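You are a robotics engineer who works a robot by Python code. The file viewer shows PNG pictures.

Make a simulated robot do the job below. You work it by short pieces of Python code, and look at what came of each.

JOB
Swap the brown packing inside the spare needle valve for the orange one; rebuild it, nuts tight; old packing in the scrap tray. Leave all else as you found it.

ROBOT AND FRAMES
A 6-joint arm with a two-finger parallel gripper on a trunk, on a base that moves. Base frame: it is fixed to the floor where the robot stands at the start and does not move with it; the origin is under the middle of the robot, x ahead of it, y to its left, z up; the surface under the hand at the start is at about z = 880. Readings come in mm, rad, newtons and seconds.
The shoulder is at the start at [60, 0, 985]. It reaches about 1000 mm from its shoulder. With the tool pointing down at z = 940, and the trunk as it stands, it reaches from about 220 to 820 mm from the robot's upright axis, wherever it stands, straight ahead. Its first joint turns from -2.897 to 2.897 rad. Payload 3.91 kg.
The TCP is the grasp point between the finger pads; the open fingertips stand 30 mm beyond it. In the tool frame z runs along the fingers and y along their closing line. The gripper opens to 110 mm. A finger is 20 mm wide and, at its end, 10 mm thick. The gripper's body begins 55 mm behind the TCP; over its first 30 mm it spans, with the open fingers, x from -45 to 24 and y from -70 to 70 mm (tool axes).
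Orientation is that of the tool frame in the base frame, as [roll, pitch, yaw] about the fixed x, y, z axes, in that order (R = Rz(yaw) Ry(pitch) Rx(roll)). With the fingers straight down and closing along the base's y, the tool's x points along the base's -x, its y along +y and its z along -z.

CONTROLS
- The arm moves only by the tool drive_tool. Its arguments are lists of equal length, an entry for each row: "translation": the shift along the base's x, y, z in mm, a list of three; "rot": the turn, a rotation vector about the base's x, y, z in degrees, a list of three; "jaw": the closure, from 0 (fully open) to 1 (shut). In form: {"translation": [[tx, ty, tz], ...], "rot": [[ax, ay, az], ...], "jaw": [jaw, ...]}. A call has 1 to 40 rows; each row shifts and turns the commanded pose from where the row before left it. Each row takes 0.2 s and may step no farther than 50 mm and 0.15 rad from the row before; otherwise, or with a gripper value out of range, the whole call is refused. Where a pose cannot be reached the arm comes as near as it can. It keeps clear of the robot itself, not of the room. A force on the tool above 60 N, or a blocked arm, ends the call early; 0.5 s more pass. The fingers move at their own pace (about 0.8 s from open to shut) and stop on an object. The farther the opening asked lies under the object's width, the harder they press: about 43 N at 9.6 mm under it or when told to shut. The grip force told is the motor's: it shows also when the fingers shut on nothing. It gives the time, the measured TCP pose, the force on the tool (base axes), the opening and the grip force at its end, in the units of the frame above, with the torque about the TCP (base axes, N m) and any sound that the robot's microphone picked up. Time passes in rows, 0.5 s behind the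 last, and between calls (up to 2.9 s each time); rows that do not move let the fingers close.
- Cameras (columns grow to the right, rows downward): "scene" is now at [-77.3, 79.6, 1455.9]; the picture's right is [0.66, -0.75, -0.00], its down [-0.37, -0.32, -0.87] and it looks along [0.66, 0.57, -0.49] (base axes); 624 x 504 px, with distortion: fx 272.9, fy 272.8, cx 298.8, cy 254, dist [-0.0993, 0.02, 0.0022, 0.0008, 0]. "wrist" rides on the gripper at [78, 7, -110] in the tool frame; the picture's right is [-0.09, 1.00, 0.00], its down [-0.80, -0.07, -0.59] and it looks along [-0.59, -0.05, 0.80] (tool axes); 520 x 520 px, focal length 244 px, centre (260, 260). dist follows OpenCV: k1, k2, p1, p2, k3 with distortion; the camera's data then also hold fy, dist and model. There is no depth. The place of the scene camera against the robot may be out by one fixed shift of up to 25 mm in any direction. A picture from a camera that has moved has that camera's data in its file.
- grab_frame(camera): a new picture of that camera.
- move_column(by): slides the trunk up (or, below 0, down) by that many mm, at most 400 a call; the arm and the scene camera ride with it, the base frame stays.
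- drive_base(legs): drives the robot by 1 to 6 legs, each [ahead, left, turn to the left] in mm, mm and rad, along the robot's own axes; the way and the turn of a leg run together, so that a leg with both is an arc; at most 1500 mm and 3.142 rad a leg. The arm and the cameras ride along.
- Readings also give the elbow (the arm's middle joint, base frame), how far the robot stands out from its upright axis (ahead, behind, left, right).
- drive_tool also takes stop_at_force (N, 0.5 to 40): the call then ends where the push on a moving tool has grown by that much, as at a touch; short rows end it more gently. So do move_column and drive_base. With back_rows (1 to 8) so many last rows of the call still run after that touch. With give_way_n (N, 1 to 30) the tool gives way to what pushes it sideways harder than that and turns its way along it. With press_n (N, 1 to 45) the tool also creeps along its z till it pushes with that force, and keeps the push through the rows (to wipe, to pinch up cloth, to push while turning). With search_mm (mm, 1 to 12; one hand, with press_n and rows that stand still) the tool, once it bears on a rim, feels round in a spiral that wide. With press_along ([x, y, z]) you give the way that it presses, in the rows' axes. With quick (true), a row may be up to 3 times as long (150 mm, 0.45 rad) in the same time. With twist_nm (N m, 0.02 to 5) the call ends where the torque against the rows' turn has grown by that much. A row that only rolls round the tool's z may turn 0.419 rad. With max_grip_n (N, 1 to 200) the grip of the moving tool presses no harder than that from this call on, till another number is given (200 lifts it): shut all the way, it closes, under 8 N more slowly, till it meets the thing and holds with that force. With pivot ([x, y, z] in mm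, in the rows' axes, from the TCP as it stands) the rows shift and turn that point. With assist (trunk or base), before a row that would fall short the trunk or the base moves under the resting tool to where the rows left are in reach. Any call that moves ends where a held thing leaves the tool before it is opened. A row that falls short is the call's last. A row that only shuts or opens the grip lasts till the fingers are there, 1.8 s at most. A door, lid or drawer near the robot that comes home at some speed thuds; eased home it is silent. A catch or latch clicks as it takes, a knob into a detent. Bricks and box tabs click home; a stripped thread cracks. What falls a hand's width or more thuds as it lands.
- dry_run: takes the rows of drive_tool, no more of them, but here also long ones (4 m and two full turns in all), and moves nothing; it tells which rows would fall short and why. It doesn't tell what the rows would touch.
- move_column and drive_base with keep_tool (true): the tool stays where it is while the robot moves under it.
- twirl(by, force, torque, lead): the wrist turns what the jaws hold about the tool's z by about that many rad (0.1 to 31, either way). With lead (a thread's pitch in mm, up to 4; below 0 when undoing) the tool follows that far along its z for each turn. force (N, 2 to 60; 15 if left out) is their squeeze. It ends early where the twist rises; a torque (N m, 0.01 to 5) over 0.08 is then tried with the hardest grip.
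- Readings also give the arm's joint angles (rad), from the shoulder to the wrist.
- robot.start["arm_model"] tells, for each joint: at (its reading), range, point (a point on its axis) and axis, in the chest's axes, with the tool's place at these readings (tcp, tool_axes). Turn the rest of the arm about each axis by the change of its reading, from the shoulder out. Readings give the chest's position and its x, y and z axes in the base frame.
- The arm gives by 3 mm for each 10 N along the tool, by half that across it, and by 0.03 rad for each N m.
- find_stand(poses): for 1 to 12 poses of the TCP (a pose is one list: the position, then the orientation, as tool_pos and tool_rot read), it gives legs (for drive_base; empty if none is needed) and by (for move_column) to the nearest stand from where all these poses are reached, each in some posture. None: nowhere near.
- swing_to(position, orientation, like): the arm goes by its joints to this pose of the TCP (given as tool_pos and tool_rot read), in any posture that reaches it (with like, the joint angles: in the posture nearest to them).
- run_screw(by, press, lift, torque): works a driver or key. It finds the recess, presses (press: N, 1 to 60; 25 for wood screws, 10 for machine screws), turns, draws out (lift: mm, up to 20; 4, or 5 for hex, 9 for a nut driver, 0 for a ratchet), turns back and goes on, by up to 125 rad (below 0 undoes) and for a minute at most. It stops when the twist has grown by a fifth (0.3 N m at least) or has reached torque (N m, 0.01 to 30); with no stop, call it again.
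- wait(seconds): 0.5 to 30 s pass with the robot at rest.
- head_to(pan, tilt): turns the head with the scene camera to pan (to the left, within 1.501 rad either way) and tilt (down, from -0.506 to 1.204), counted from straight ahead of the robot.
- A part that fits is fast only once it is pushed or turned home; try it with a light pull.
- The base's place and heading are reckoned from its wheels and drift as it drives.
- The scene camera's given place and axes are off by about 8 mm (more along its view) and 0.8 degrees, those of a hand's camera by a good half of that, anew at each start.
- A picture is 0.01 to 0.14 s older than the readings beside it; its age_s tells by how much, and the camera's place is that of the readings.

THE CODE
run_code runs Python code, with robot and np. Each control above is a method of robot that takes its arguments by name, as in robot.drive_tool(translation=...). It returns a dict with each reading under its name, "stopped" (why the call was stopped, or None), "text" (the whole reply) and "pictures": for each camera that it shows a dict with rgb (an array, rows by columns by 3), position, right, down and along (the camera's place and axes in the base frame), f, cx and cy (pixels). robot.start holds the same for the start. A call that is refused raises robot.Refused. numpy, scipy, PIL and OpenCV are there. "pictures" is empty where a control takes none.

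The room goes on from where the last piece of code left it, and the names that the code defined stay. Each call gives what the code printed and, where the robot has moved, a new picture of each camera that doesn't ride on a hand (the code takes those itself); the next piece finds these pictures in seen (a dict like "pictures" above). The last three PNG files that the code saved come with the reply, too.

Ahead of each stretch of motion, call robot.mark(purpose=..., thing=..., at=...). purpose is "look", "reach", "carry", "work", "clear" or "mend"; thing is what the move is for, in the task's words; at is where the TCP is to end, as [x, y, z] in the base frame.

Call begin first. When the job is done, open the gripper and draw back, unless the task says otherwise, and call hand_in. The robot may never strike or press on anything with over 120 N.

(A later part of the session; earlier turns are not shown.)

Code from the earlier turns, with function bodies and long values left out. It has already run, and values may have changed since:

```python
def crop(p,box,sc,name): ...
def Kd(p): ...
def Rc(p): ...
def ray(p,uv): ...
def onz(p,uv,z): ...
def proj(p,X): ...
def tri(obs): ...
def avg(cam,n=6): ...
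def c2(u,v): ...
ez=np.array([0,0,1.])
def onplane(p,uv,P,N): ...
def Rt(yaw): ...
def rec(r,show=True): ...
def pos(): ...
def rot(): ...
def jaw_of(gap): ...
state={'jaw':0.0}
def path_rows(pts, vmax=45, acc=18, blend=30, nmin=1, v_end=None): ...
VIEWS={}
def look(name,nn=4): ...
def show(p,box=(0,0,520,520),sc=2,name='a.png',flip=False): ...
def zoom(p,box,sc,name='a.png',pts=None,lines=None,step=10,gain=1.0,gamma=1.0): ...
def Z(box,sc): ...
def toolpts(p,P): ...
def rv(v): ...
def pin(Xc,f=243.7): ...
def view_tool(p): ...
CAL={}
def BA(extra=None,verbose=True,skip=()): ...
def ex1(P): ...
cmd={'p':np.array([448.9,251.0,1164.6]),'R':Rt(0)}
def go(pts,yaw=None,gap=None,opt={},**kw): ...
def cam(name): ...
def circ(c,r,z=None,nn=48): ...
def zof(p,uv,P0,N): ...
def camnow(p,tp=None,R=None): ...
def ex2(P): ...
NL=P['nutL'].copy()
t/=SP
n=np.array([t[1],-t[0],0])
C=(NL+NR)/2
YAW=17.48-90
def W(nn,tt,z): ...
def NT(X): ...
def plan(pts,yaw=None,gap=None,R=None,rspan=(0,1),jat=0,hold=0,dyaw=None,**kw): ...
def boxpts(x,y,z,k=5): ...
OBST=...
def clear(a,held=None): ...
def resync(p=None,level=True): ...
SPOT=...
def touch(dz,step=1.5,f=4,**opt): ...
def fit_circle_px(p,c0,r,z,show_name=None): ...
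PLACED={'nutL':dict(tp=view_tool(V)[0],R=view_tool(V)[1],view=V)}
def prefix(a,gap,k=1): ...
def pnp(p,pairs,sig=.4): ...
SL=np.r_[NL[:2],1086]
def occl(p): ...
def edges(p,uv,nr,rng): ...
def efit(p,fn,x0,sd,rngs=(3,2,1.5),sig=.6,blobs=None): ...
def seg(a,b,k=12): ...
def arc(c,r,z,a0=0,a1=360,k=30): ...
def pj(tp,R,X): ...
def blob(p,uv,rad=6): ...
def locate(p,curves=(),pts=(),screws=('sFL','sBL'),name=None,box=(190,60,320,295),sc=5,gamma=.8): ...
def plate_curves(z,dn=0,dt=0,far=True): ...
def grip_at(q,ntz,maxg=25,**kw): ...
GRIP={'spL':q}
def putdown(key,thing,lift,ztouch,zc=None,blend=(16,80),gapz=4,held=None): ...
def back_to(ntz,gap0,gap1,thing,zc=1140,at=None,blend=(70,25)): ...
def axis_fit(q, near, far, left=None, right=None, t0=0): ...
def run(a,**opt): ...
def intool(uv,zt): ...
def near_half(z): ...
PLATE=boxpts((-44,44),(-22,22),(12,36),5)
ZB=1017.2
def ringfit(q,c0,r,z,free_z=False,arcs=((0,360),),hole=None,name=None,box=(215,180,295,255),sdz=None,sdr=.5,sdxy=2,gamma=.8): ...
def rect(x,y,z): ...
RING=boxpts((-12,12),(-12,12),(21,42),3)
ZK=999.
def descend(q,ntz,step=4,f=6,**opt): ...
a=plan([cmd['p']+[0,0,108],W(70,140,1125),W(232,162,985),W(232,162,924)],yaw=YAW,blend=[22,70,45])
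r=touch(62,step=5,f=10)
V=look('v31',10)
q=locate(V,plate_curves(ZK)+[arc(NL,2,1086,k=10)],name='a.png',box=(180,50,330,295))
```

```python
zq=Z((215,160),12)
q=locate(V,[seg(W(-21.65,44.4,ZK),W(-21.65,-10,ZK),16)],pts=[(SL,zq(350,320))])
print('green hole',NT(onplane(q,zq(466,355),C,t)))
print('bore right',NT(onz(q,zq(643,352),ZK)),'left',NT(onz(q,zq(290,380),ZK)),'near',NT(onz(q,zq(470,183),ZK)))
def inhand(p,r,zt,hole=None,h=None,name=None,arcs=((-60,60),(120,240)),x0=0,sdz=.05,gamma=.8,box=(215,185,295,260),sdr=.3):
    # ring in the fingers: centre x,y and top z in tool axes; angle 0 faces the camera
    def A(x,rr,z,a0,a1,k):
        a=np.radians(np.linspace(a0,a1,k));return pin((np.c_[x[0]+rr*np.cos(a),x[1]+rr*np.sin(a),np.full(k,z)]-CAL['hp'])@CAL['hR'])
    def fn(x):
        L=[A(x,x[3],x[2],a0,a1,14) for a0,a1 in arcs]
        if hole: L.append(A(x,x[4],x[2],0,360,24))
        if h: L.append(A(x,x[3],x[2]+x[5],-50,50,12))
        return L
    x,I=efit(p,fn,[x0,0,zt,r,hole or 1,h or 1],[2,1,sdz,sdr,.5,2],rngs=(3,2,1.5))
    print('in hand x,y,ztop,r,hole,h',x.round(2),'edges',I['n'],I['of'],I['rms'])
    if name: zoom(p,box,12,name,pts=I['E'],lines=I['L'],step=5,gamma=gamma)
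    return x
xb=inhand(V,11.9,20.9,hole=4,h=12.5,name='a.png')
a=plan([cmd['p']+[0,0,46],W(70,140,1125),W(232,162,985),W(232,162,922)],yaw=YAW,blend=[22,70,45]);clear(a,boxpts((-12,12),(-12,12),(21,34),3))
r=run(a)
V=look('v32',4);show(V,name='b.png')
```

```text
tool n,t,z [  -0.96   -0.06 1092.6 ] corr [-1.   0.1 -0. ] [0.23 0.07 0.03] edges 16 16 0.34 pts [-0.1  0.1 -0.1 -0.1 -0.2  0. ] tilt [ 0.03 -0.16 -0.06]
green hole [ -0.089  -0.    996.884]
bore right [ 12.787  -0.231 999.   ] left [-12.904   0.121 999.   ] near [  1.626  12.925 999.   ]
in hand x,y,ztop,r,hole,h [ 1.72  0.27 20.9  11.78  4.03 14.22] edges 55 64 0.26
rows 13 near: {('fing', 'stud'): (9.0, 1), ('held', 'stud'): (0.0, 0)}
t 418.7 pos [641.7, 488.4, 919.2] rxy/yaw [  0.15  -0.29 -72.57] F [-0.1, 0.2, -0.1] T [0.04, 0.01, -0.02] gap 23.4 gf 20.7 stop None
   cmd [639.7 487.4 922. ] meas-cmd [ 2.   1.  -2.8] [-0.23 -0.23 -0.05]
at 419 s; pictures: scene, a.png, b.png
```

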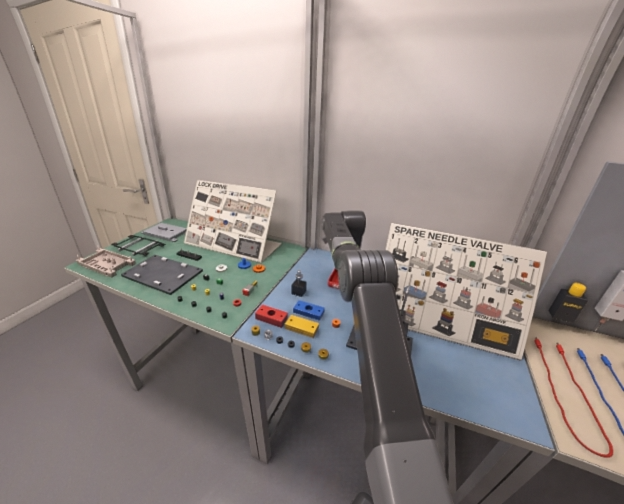

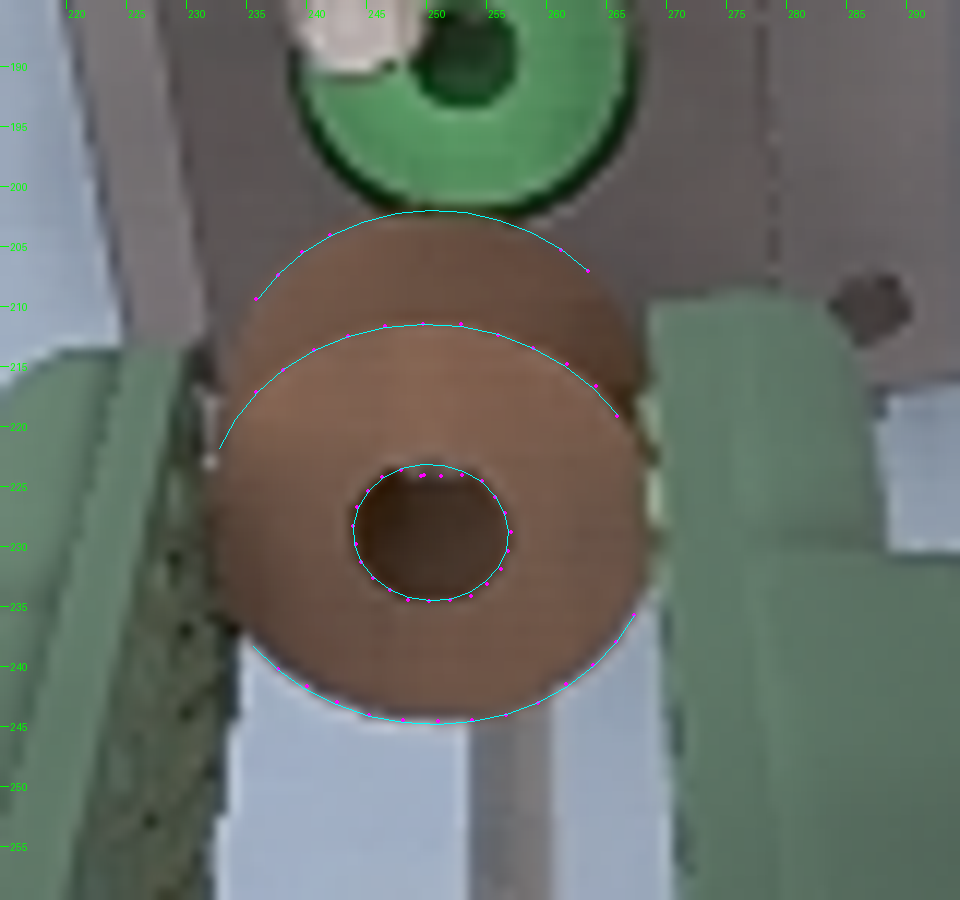

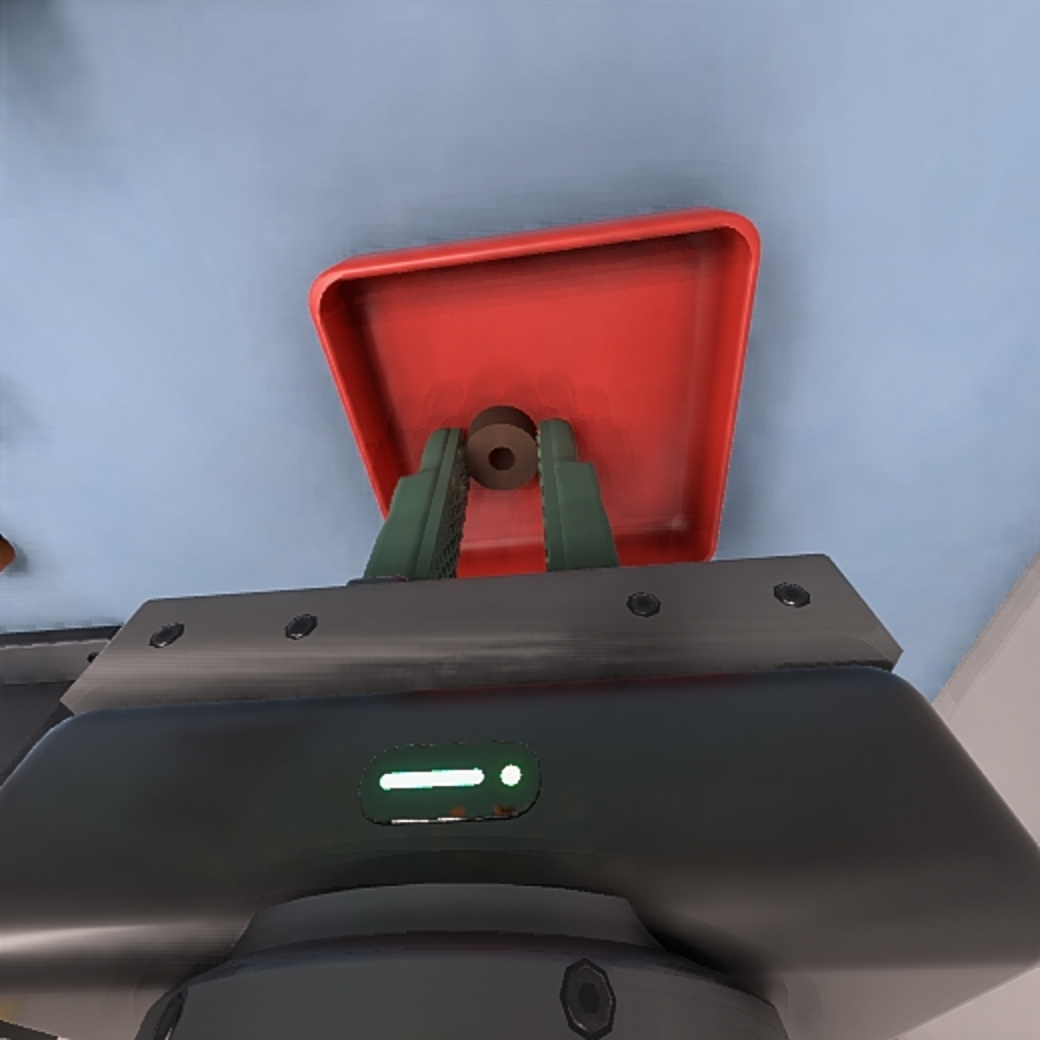

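```python
r=touch(-6,step=1.0,f=3)
OBST['tray']=((190,310),(108,228),(880,902));OBST['blue']=((18,63),(186,276),(880,899))
h=NT(cmd['p']);state['jaw']=jaw_of(32)
a=prefix(plan([W(h[0],h[1],968),W(20.3,135.3,968),W(20.3,135.3,934)],yaw=YAW,gap=36,jat=.3,blend=[30,28]),32);clear(a)
robot.mark(purpose='reach',thing='orange packing',at=W(20.3,135.3,916.5).tolist())
r=run(a)
V=look('v33',8);q=camnow(V);print(NT(q['tp']))
x=ringfit(q,(20.3,135.3),11.85,894.6,hole=4,name='a.png',sdr=.3)
show(V,name='b.png',sc=1.5)
```

```text
t 420.0 pos [640.1, 487.2, 920.3] rxy/yaw [  0.03  -0.29 -72.57] F [-0.2, -0.8, 1.4] T [-0.04, 0.03, 0.03] gap 23.4 gf 20.5 stop stopped in row 4: the force on the tool changed by as much as was asked; the commanded pose now lies on the row's line, as far along as the tool got
   at [640.1 487.1 920.1] [232.4 161.6 920.1]
rows 10 near: {('fing', 'tray'): (0.0, 0)}
t 422.9 pos [445.0, 398.3, 934.0] rxy/yaw [ -0.03  -0.4  -72.57] F [0.0, -0.2, -0.6] T [-0.01, -0.01, -0.01] gap 36.2 gf 0.0 stop None
   cmd [445.7 398.3 934. ] meas-cmd [-0.7 -0.   0. ] [-0.39 -0.09 -0.05]
[ 19.827 135.724 933.892]
ring n,t,z,r,hole [ 20.81 134.29 894.6   11.9    4.05] edges 56 56 0.13
at 423 s; pictures: scene, a.png, b.png
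```

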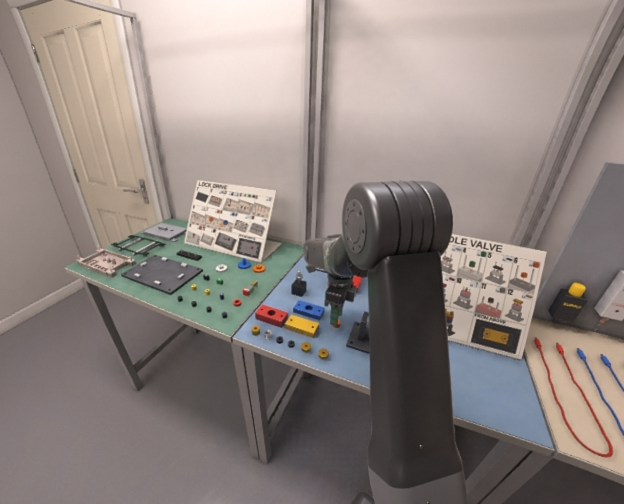

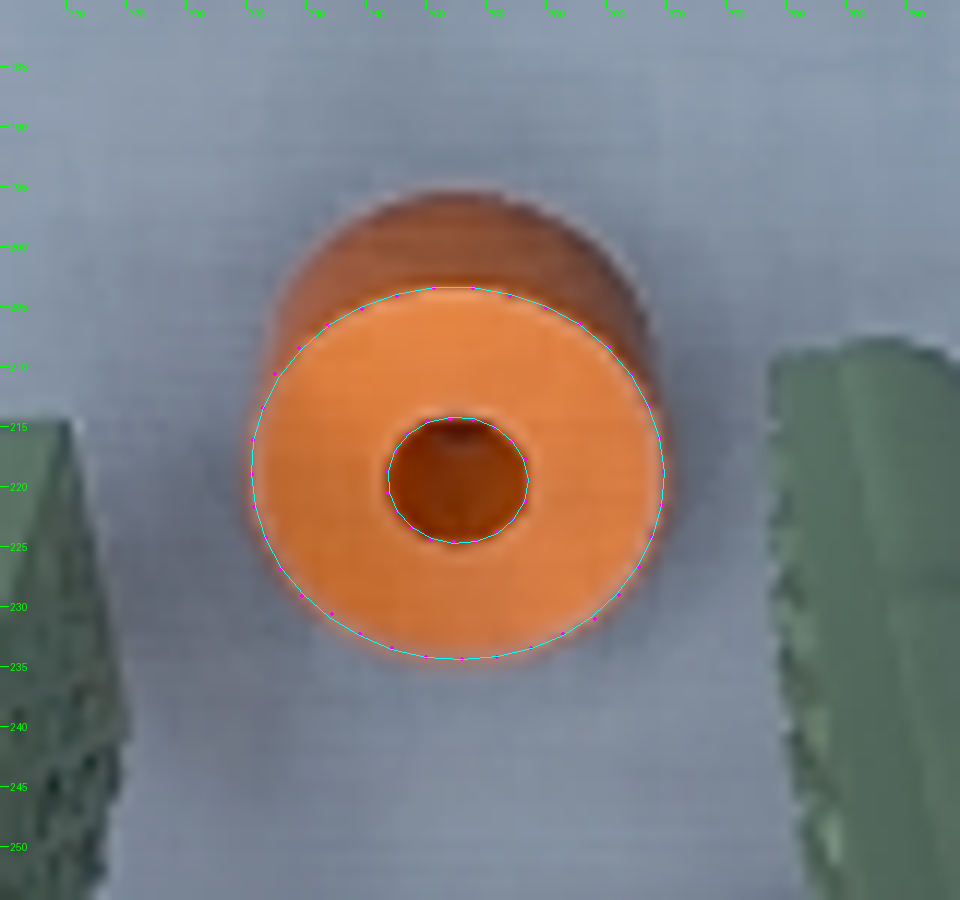

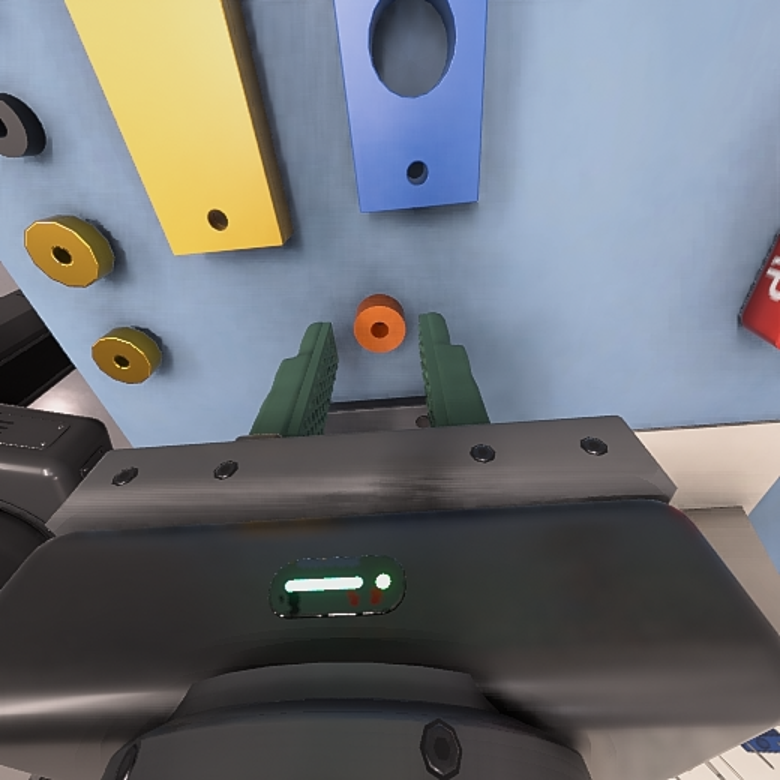

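```python
cmd['R']=rv(np.radians([-.22,-.1,0]))@cmd['R']
r=grip_at(q,(x[0],x[1],916.5),maxg=22,yaw=YAW)
V=look('orange_grip',8);q=camnow(V);print(NT(q['tp']))
zt=q['tp'][2]-894.6
xo=inhand(V,11.85,zt,hole=4,h=14.2,name='b.png')
assert 21<r['finger_gap']<25
OBST['stack']=((-22,22),(-45,45),(880,999))
zb=xo[2]+14.2
robot.mark(purpose='carry',thing='orange packing',at=W(0,0,995.5+zb).tolist())
h=NT(cmd['p'])
a=plan([W(h[0],h[1],1140),W(-xo[1],-xo[0],1140),W(-xo[1],-xo[0],ZK+zb+9)],yaw=YAW,blend=[55,24]);clear(a,boxpts((-12,12),(-12,12),(21,37),5))
```

```text
t 425.1 pos [448.2, 397.6, 918.2] rxy/yaw [ -0.09   0.11 -72.63] F [-0.3, -0.8, 1.7] T [-0.01, -0.01, -0.01] gap 22.5 gf 19.7 stop None
   cmd [447.1 397.3 916.6] meas-cmd [1.1 0.3 1.6] [ 0.08  0.12 -0.11]
[ 22.213 133.861 918.816]
in hand x,y,ztop,r,hole,h [ 0.64  0.22 24.22 11.95  4.07 13.43] edges 64 64 0.19
rows 12 near: {('body', 'stud'): (15.4, 11), ('fing', 'stac'): (17.4, 11), ('fing', 'stud'): (9.8, 11), ('held', 'stac'): (10.4, 11), ('held', 'stud'): (0.0, 9)}
at 425 s; pictures: scene, b.png
```

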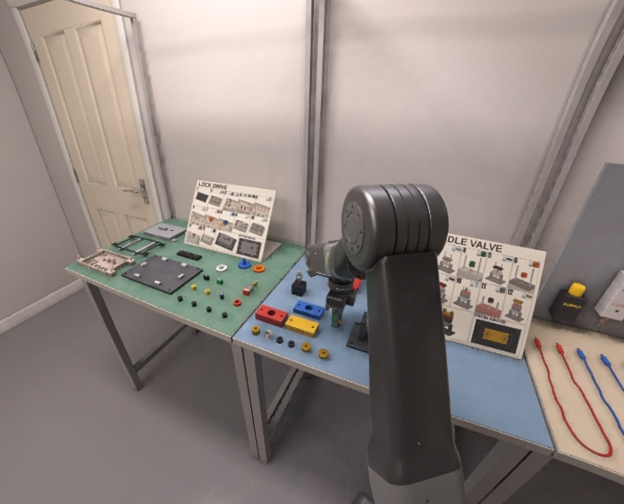

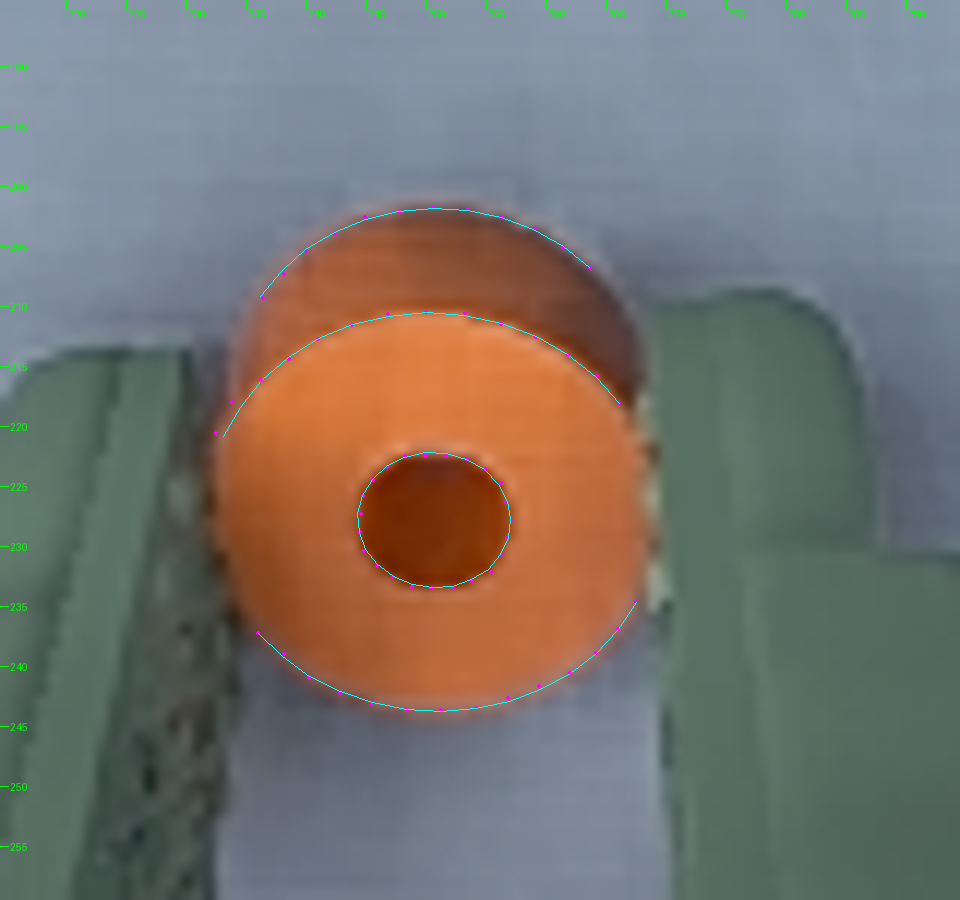

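```python
del OBST['studs'];OBST['stuL']=((-3,3),(30.8,36.8),(880,1086));OBST['stuR']=((-3,3),(-36.8,-30.8),(880,1086))
zb=37.7
a=plan([W(h[0],h[1],1142),W(-xo[1],-xo[0],1142),W(-xo[1],-xo[0],ZK+zb+7)],yaw=YAW,blend=[55,24],vmax=40);clear(a,boxpts((-12,12),(-12,12),(21,38),5))
r=run(a)
V=look('v34',10)
def edge_near(z): return [seg(W(-21.65,44.4,z),W(-21.65,14,z)),seg(W(21.65,44.4,z),W(21.65,14,z))]
q=locate(V,edge_near(ZK)+[seg(W(-21.65,-44.5,ZK),W(21.65,-44.5,ZK))],name='a.png',box=(180,50,330,295))
zoom(V,(215,180,295,255),12,'c.png',step=5,gamma=.6,lines=[proj(q,circ(C,12.8,ZK))])
```

```text
rows 13 near: {('body', 'stuL'): (14.7, 12), ('body', 'stuR'): (12.9, 12), ('fing', 'stac'): (14.7, 12), ('fing', 'stuL'): (19.3, 9), ('fing', 'stuR'): (22.4, 10), ('held', 'stac'): (6.7, 12), ('held', 'stuL'): (9.6, 9), ('held', 'stuR'): (18.2, 12)}
t 428.2 pos [466.5, 262.8, 1043.0] rxy/yaw [ -0.09   0.23 -72.63] F [-0.4, 0.6, 0.4] T [0.01, 0.02, 0.0] gap 22.5 gf 19.8 stop None
   cmd [ 467.   262.5 1043.7] meas-cmd [-0.5  0.3 -0.7] [ 0.19  0.16 -0.11]
tool n,t,z [  -1.51   -0.74 1041.95] corr [-0.1  0.2 -1. ] [-0.02  0.13 -0.  ] edges 32 36 0.43 pts [-0.  -0.1 -0.1  0.1] tilt [ 0.13  0.27 -0.11]
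at 428 s; pictures: scene, a.png, c.png
```

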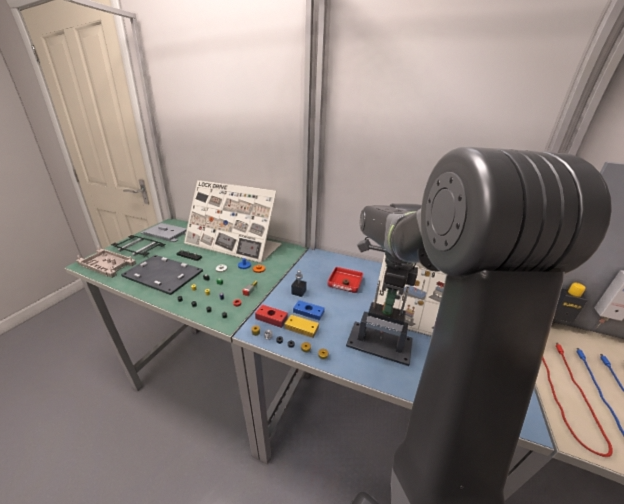

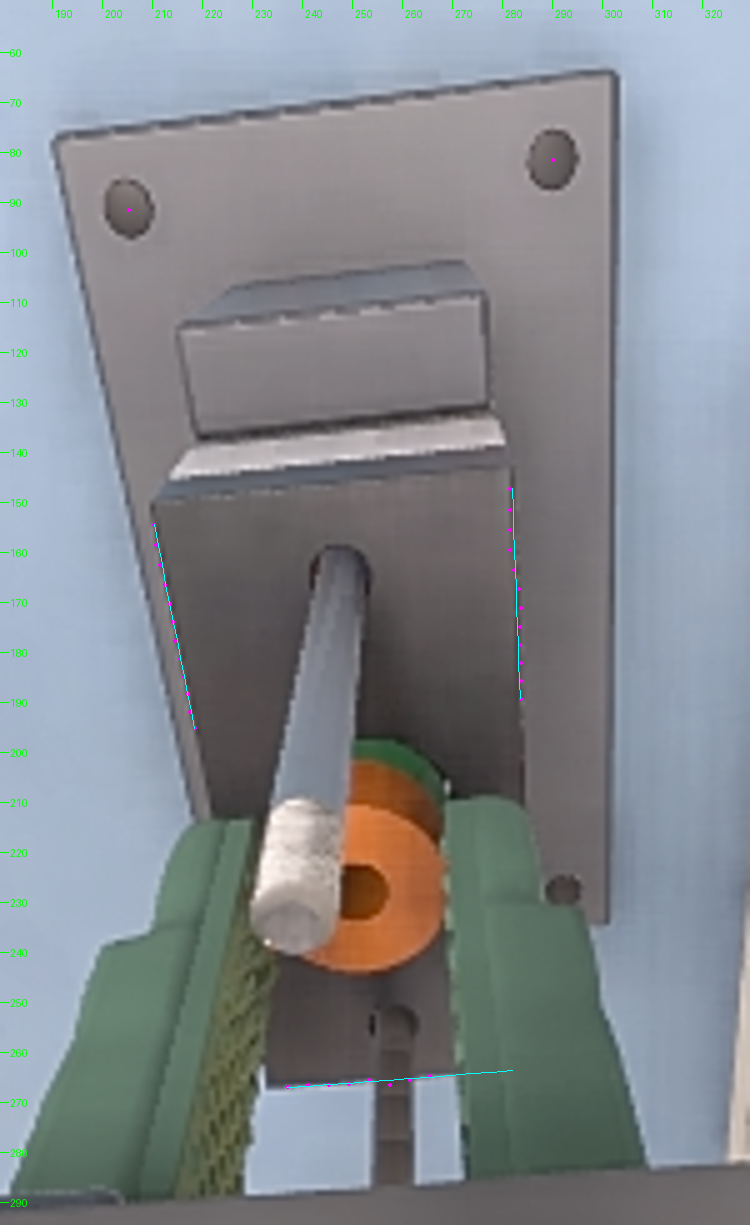

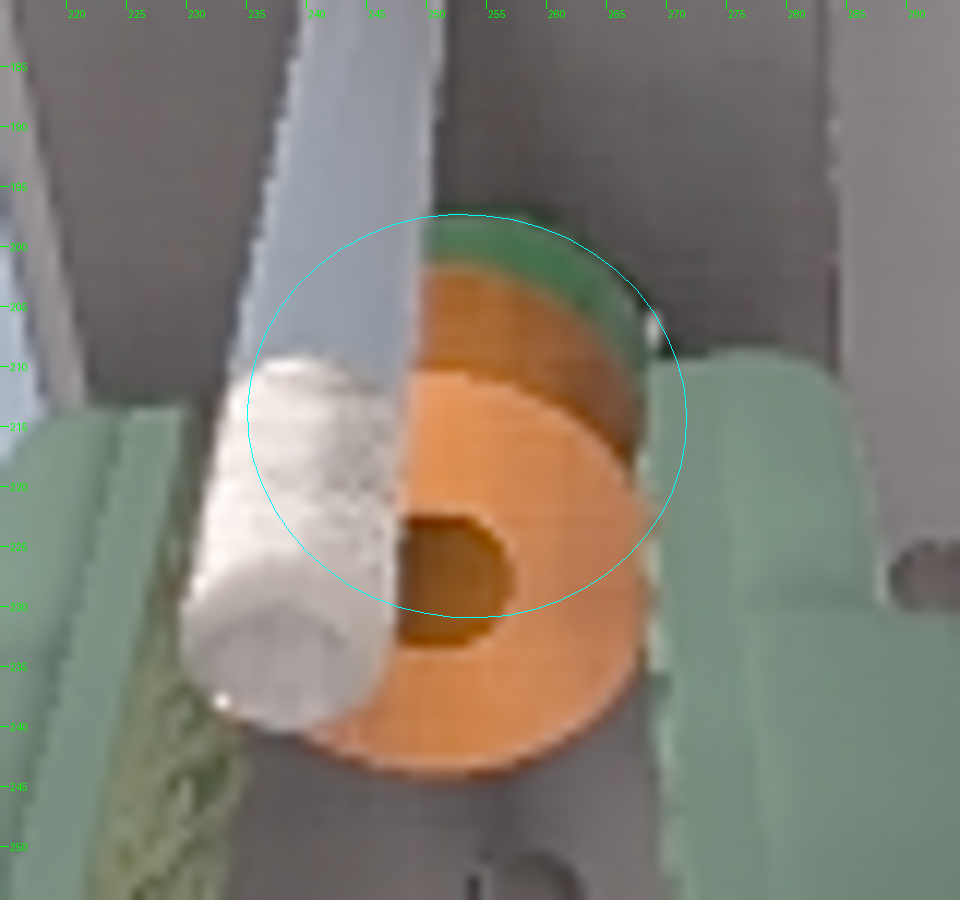

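```python
def held_at(q,v): return NT(q['tp']+q['tR']@np.array(v,float))
vo=[xo[0],xo[1],37.7];hh=held_at(q,vo);print(hh)
r=go([cmd['p']+n*(0-hh[0])+t*(0.2-hh[1])+ez*(ZK+2.5-hh[2])],acc=5)
V=look('v35',10)
q=locate(V,edge_near(ZK)+[seg(W(-21.65,-44.5,ZK),W(21.65,-44.5,ZK))]);print(held_at(q,vo))
zoom(V,(215,180,295,255),12,'c.png',step=5,gamma=.6,lines=[proj(q,circ(C,12.8,ZK))])
```

```text
[  -1.423    0.033 1004.255]
t 429.0 pos [468.3, 263.6, 1039.7] rxy/yaw [ -0.21   0.11 -72.63] F [-0.6, -0.4, -0.4] T [0.02, 0.02, -0.01] gap 22.5 gf 19.7 stop None
   cmd [ 468.3  263.1 1040.9] meas-cmd [ 0.   0.5 -1.2] [ 0.05  0.23 -0.11]
tool n,t,z [   0.83   -0.04 1039.75] corr [-0.2  0.4 -0.2] [ 0.    0.08 -0.01] edges 33 36 0.33 pts [-0.  -0.1 -0.1  0. ] tilt [ 0.06  0.25 -0.11]
[   0.91     0.684 1002.055]
at 429 s; pictures: scene, c.png
```

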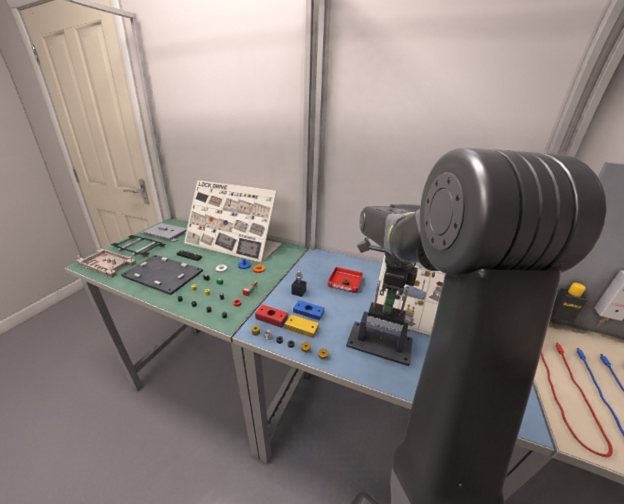

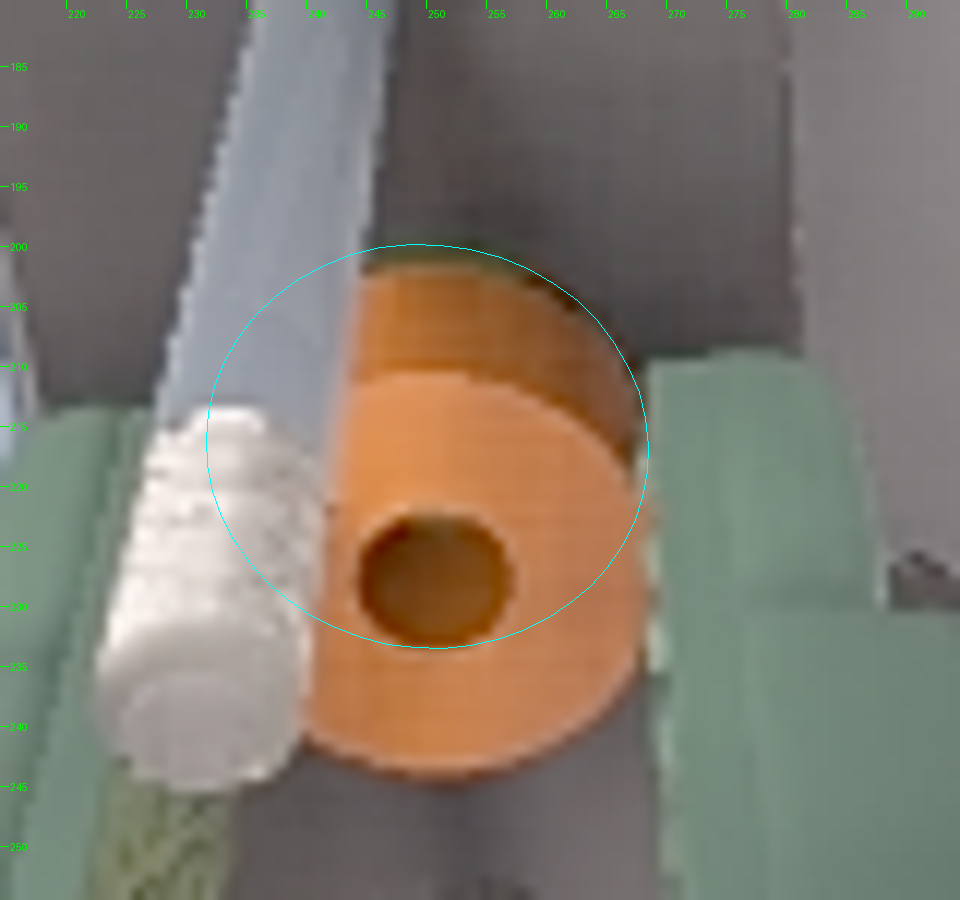

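```python
def sink(dn,dt,dz,step=1.0,f=3,**opt):
    N=int(np.ceil(abs(dz)/step));d=n*dn+t*dt
    rows=[[0,0,dz/N] for i in range(N)];rows[0][0]=d[0];rows[0][1]=d[1]
    r=robot.drive_tool(translation=rows,rot=[[0,0,0]]*N,jaw=[state['jaw']]*N,stop_at_force=f,**opt);rec(r)
    cmd['p']=cmd['p']+d
    if r['stopped']:
        p=look('tmp',1);tp,R=view_tool(p);cmd['p'][2]=tp[2]-0.3*max(r['contact_force'][2],0);print('   at',NT(tp).round(1))
    else: cmd['p'][2]+=dz
    return r
r=sink(-0.6,-0.45,-11)
V=look('v36',10)
q=locate(V,edge_near(ZK)+[seg(W(-21.65,-44.5,ZK),W(21.65,-44.5,ZK))]);print(held_at(q,vo))
zoom(V,(215,180,295,255),12,'c.png',step=5,gamma=.6,lines=[proj(q,circ(C,12.8,ZK))])
```

```text
t 431.7 pos [468.1, 261.8, 1034.2] rxy/yaw [ -0.21   0.11 -72.63] F [-0.2, 0.1, 0.0] T [0.0, 0.01, 0.02] gap 22.5 gf 20.1 stop stopped in row 11: the force on the tool changed by as much as was asked; the commanded pose now lies on the row's line, as far along as the tool got
   at [   0.1   -1.  1033.5]
tool n,t,z [  -0.35   -0.17 1033.27] corr [-0.6  0.7 -0.2] [ 0.01  0.07 -0.02] edges 22 36 0.62 pts [ 0.  -0.1 -0.1  0.1] tilt [ 0.09  0.23 -0.14]
[ -0.252   0.567 995.57 ]
at 432 s; pictures: scene, c.png
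```

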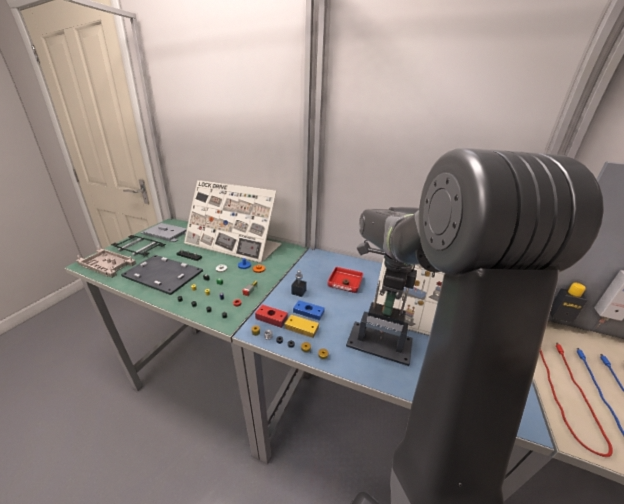

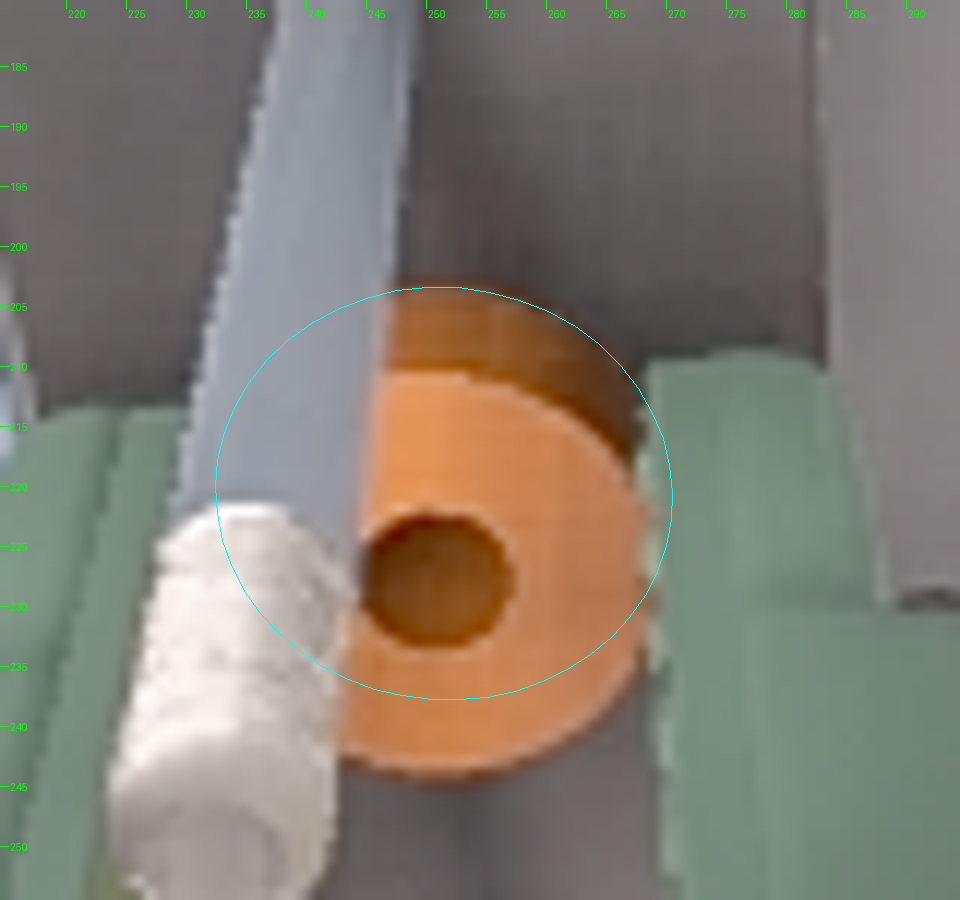

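```python
def leave_to(ntz,gap0,gap1,thing,at,zc=1135,blend=(14,70),yaw=None,**kw):
    h=NT(cmd['p']);state['jaw']=jaw_of(gap0)
    a=prefix(plan([W(h[0],h[1],zc),W(ntz[0],ntz[1],zc),W(*ntz)],yaw=YAW if yaw is None else yaw,gap=gap1,jat=.35,blend=list(blend),**kw),gap0);clear(a)
    robot.mark(purpose='reach',thing=thing,at=W(*at).tolist())
    return run(a)
def plate_model(x,z,rb=12.75,rh=3.65,hw=21.7,hl=44.45):
    c,s=np.cos(np.radians(x[2])),np.sin(np.radians(x[2]))
    def T(a): a=np.array(a,float);return np.c_[x[0]+c*a[:,0]-s*a[:,1],x[1]+s*a[:,0]+c*a[:,1],np.full(len(a),z)]
    an=np.linspace(0,2*np.pi,17)[:-1];an2=np.linspace(0,2*np.pi,29)[:-1]
    L=[T(seg((-hw,hl),(-hw,-hl),20)),T(seg((hw,hl),(hw,-hl),20)),T(seg((-hw,-hl),(hw,-hl),10)),T(seg((-hw,hl),(hw,hl),10))]
    for tt in (33.8,-33.8): L.append(T(np.c_[rh*np.cos(an),tt+rh*np.sin(an)]))
    if rb: L.append(T(np.c_[rb*np.cos(an2),rb*np.sin(an2)]))
    return L
def platefit(q,x0,z,rb=12.75,name=None,box=(180,110,330,295),sdz=.05):
    fn=lambda x:[pj(q['tp'],q['tR'],C+L[:,:1]*n+L[:,1:2]*t+L[:,2:]*ez) for L in plate_model(x,x[3],rb)]
    x,I=efit(q,fn,[x0[0],x0[1],0,z],[3,3,2,sdz],rngs=(4,2.5,1.5))
    print('plate n,t,yaw,z',x.round(2),'edges',I['n'],I['of'],I['rms'])
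    if name: zoom(q,box,6,name,pts=I['E'],lines=I['L'],gamma=.8)
    return x
def plate_inhand(p,zt,rb=12.75,name=None,sdz=.05,box=(180,130,330,295)):
    # returns y, x (tool), turn, z of the top, and pitch about the closing line
    def fn(x):
        out=[]
        for L in plate_model([0,0,x[2]],0,rb):
            X=np.c_[L[:,1]+x[1],L[:,0]+x[0],x[3]+np.radians(x[4])*L[:,1]];out.append(pin((X-CAL['hp'])@CAL['hR']))
        return out
    x,I=efit(p,fn,[0,0,0,zt,0],[1,3,1,sdz,.3],rngs=(4,2.5,1.5))
    print('in hand y,x,turn,ztop,pitch',x.round(2),'sd',I['sd'].round(2),'edges',I['n'],I['of'],I['rms'])
    if name: zoom(p,box,6,name,pts=I['E'],lines=I['L'],gamma=.8)
    return x
print('for comparison, as they came off:')
for k,v,zt,rb in (('blue','v29',1035.44-ZB,12.75),('red','v26',1054.15-1042.8,12.75),('yel','v17',1077.05-1063.5,0)): plate_inhand(VIEWS[v],zt,rb,sdz=1)
b=NT(PLACED['blue']['tp'])
r=leave_to((b[0]+.6,b[1]-1,938),33,54,'blue plate',(b[0],b[1],916))
V=look('v37',8);q=camnow(V);print(NT(q['tp']))
x=platefit(q,(b[0],b[1]-1),880.35+18.2,name='a.png')
S=avg('scene',8);crop(S,(355,265,435,365),8,'c.png')
```

```text
for comparison, as they came off:
in hand y,x,turn,ztop,pitch [ 0.3  -0.86  0.06 18.34 -0.11] sd [0.07 0.15 0.13 0.3  0.27] edges 98 120 0.27
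in hand y,x,turn,ztop,pitch [ 0.29  0.74 -0.06 11.21  0.01] sd [0.06 0.14 0.12 0.27 0.24] edges 101 120 0.24
in hand y,x,turn,ztop,pitch [ 0.3   0.09  0.05 13.56 -0.06] sd [0.07 0.14 0.12 0.3  0.24] edges 73 92 0.21
rows 15 near: {('body', 'stuL'): (8.1, 0), ('body', 'stuR'): (3.3, 0), ('fing', 'stac'): (4.5, 0), ('fing', 'yel'): (16.0, 14), ('fing', 'blue'): (9.9, 14), ('fing', 'stuL'): (16.0, 4), ('fing', 'stuR'): (23.7, 3)}
t 435.4 pos [435.0, 492.4, 937.4] rxy/yaw [ -0.09   0.11 -72.63] F [0.9, -0.7, -0.5] T [0.02, -0.02, 0.0] gap 53.2 gf 0.1 stop None
   cmd [437.  494.6 938. ] meas-cmd [-2.  -2.2 -0.6] [ 0.08  0.12 -0.11]
[ 39.183 227.879 937.383]
plate n,t,yaw,z [ 40.71 230.77  -0.04 898.51] edges 120 120 0.29
at 435 s; pictures: scene, a.png, c.png
```

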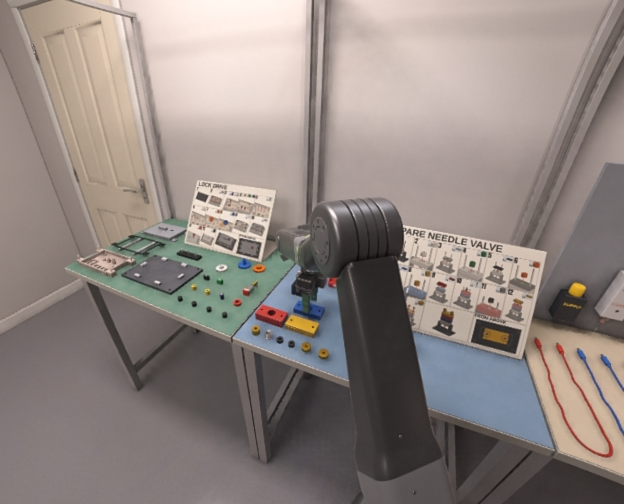

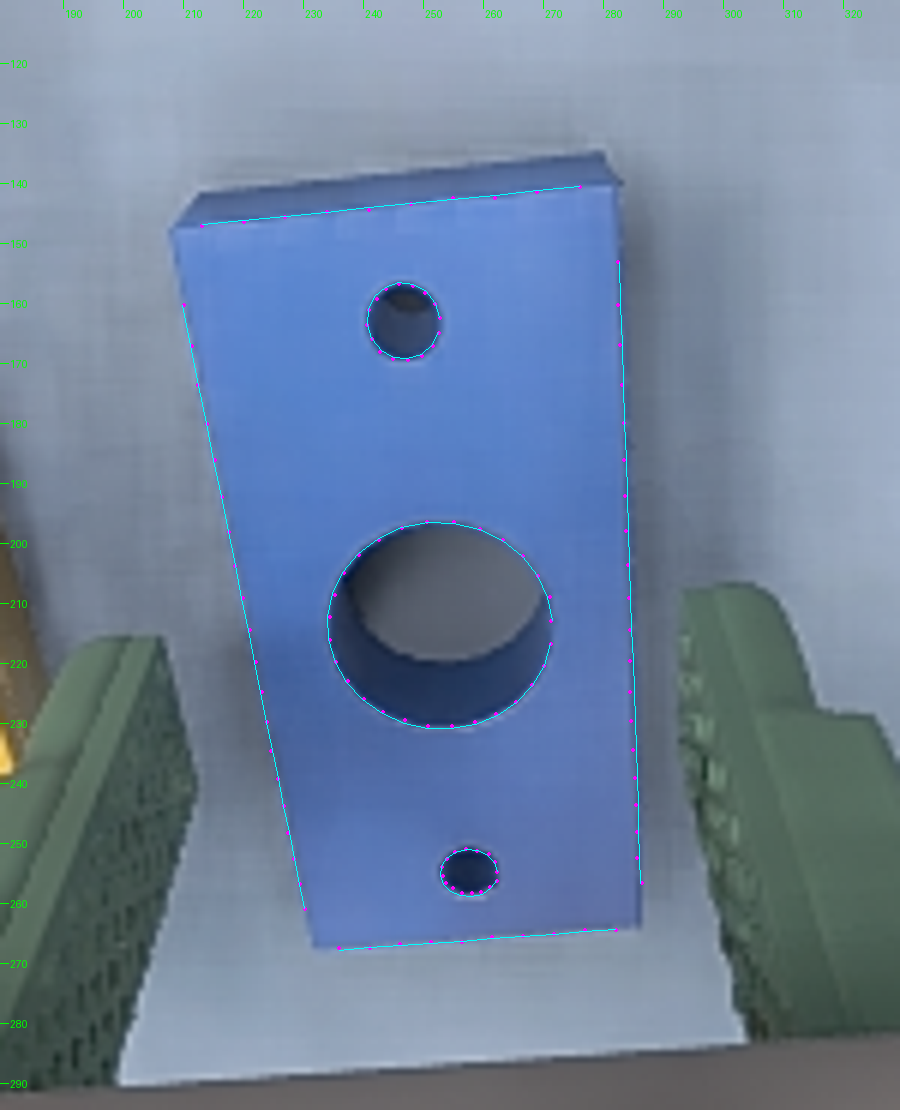

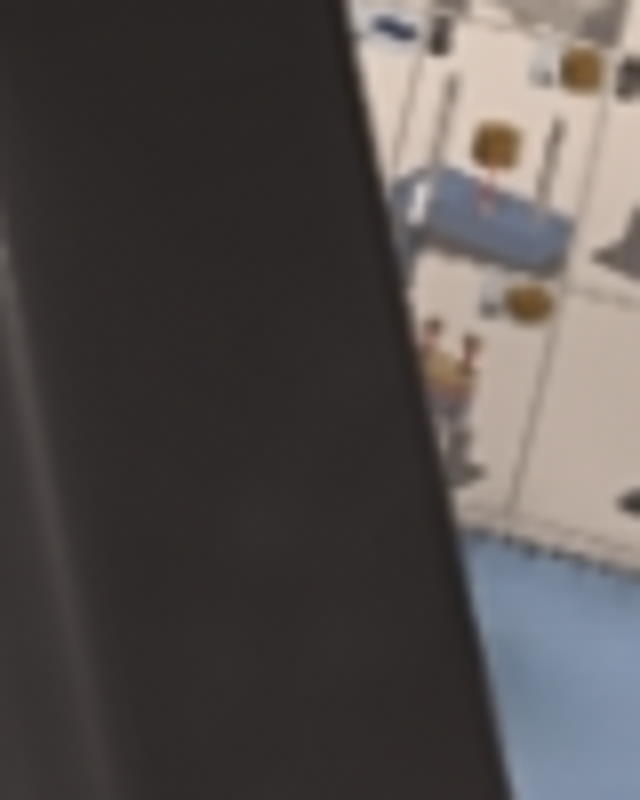

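```python
r=grip_at(q,(x[0]-.3,x[1]-.4,916),maxg=200)
V=look('blue_regrip',8);q=camnow(V);print(NT(q['tp']))
xp=plate_inhand(V,q['tp'][2]-898.55,12.75,sdz=.6)
assert 41<r['finger_gap']<45
MEAN=np.array([-1.1,0.05])
def carry_over(vo,zbot,thing,zend,at=(0,0),held=None,zc=1146,blend=(70,16)):
    h=NT(cmd['p']);nn,tt=at[0]-vo[1]-MEAN[0],at[1]-vo[0]-MEAN[1]
    a=plan([W(h[0],h[1],zc),W(nn,tt,zc),W(nn,tt,zbot+vo[2])],yaw=YAW,blend=list(blend),vmax=42);clear(a,held)
    robot.mark(purpose='carry',thing=thing,at=W(at[0]-vo[1],at[1]-vo[0],zend+vo[2]).tolist())
    return run(a)
vo=[xp[1],xp[0],xp[3]+18.2]
OBST['stack']=((-22,22),(-45,45),(880,1010))
r=carry_over(vo,1091,'blue plate',ZK,held=boxpts((-44,44),(-22,22),(xp[3],vo[2]),9))
V=look('v38',10)
def end_curves(z): return [seg(W(-21.65,44.4,z),W(-21.65,25,z),8),seg(W(21.65,44.4,z),W(21.65,25,z),8)]
UP=[seg(W(-20.8,59.1,962.7),W(-20.8,46,962.7),6),seg(W(20.8,59.1,962.7),W(20.8,46,962.7),6)]
q=locate(V,end_curves(ZK),name='a.png',box=(180,50,330,295));xp=plate_inhand(V,xp[3],12.75,sdz=.5);vo=[xp[1],xp[0],xp[3]+18.2];print(held_at(q,vo))
S=avg('scene',8);crop(S,(355,245,435,345),8,'c.png')
```

```text
t 437.3 pos [436.9, 496.9, 916.5] rxy/yaw [ -0.09   0.06 -72.63] F [-0.2, 0.5, -0.2] T [-0.01, 0.0, 0.0] gap 43.8 gf 42.5 stop None
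   cmd [437.4 497.3 916.6] meas-cmd [-0.5 -0.4 -0.1] [ 0.03  0.1  -0.11]
[ 41.362 231.815 916.505]
in hand y,x,turn,ztop,pitch [ 0.12 -1.89 -0.01 18.13  0.02] sd [0.07 0.14 0.13 0.27 0.23] edges 104 120 0.27
rows 13 near: {('fing', 'blue'): (0.0, 0), ('fing', 'stuL'): (23.9, 12), ('fing', 'stuR'): (26.9, 12), ('held', 'blue'): (0.0, 0), ('held', 'stuL'): (5.0, 12), ('held', 'stuR'): (5.0, 12)}
t 440.3 pos [465.8, 264.7, 1125.5] rxy/yaw [ -0.09   0.06 -72.63] F [-0.4, 0.4, -1.1] T [0.02, 0.02, 0.0] gap 43.8 gf 42.6 stop None
   cmd [ 467.4  265.2 1127.3] meas-cmd [-1.6 -0.5 -1.8] [ 0.03  0.1  -0.11]
tool n,t,z [  -0.81    1.74 1125.57] corr [-0.   0.5 -0.1] [ 0.02  0.08 -0.  ] edges 16 16 0.24 pts [-0.  -0.1 -0.2  0. ] tilt [ 0.    0.17 -0.07]
in hand y,x,turn,ztop,pitch [ 0.26 -1.81  0.09 17.96 -0.03] sd [0.07 0.14 0.13 0.27 0.24] edges 99 120 0.24
[  -0.648   -0.04  1089.413]
at 440 s; pictures: scene, a.png, c.png
```

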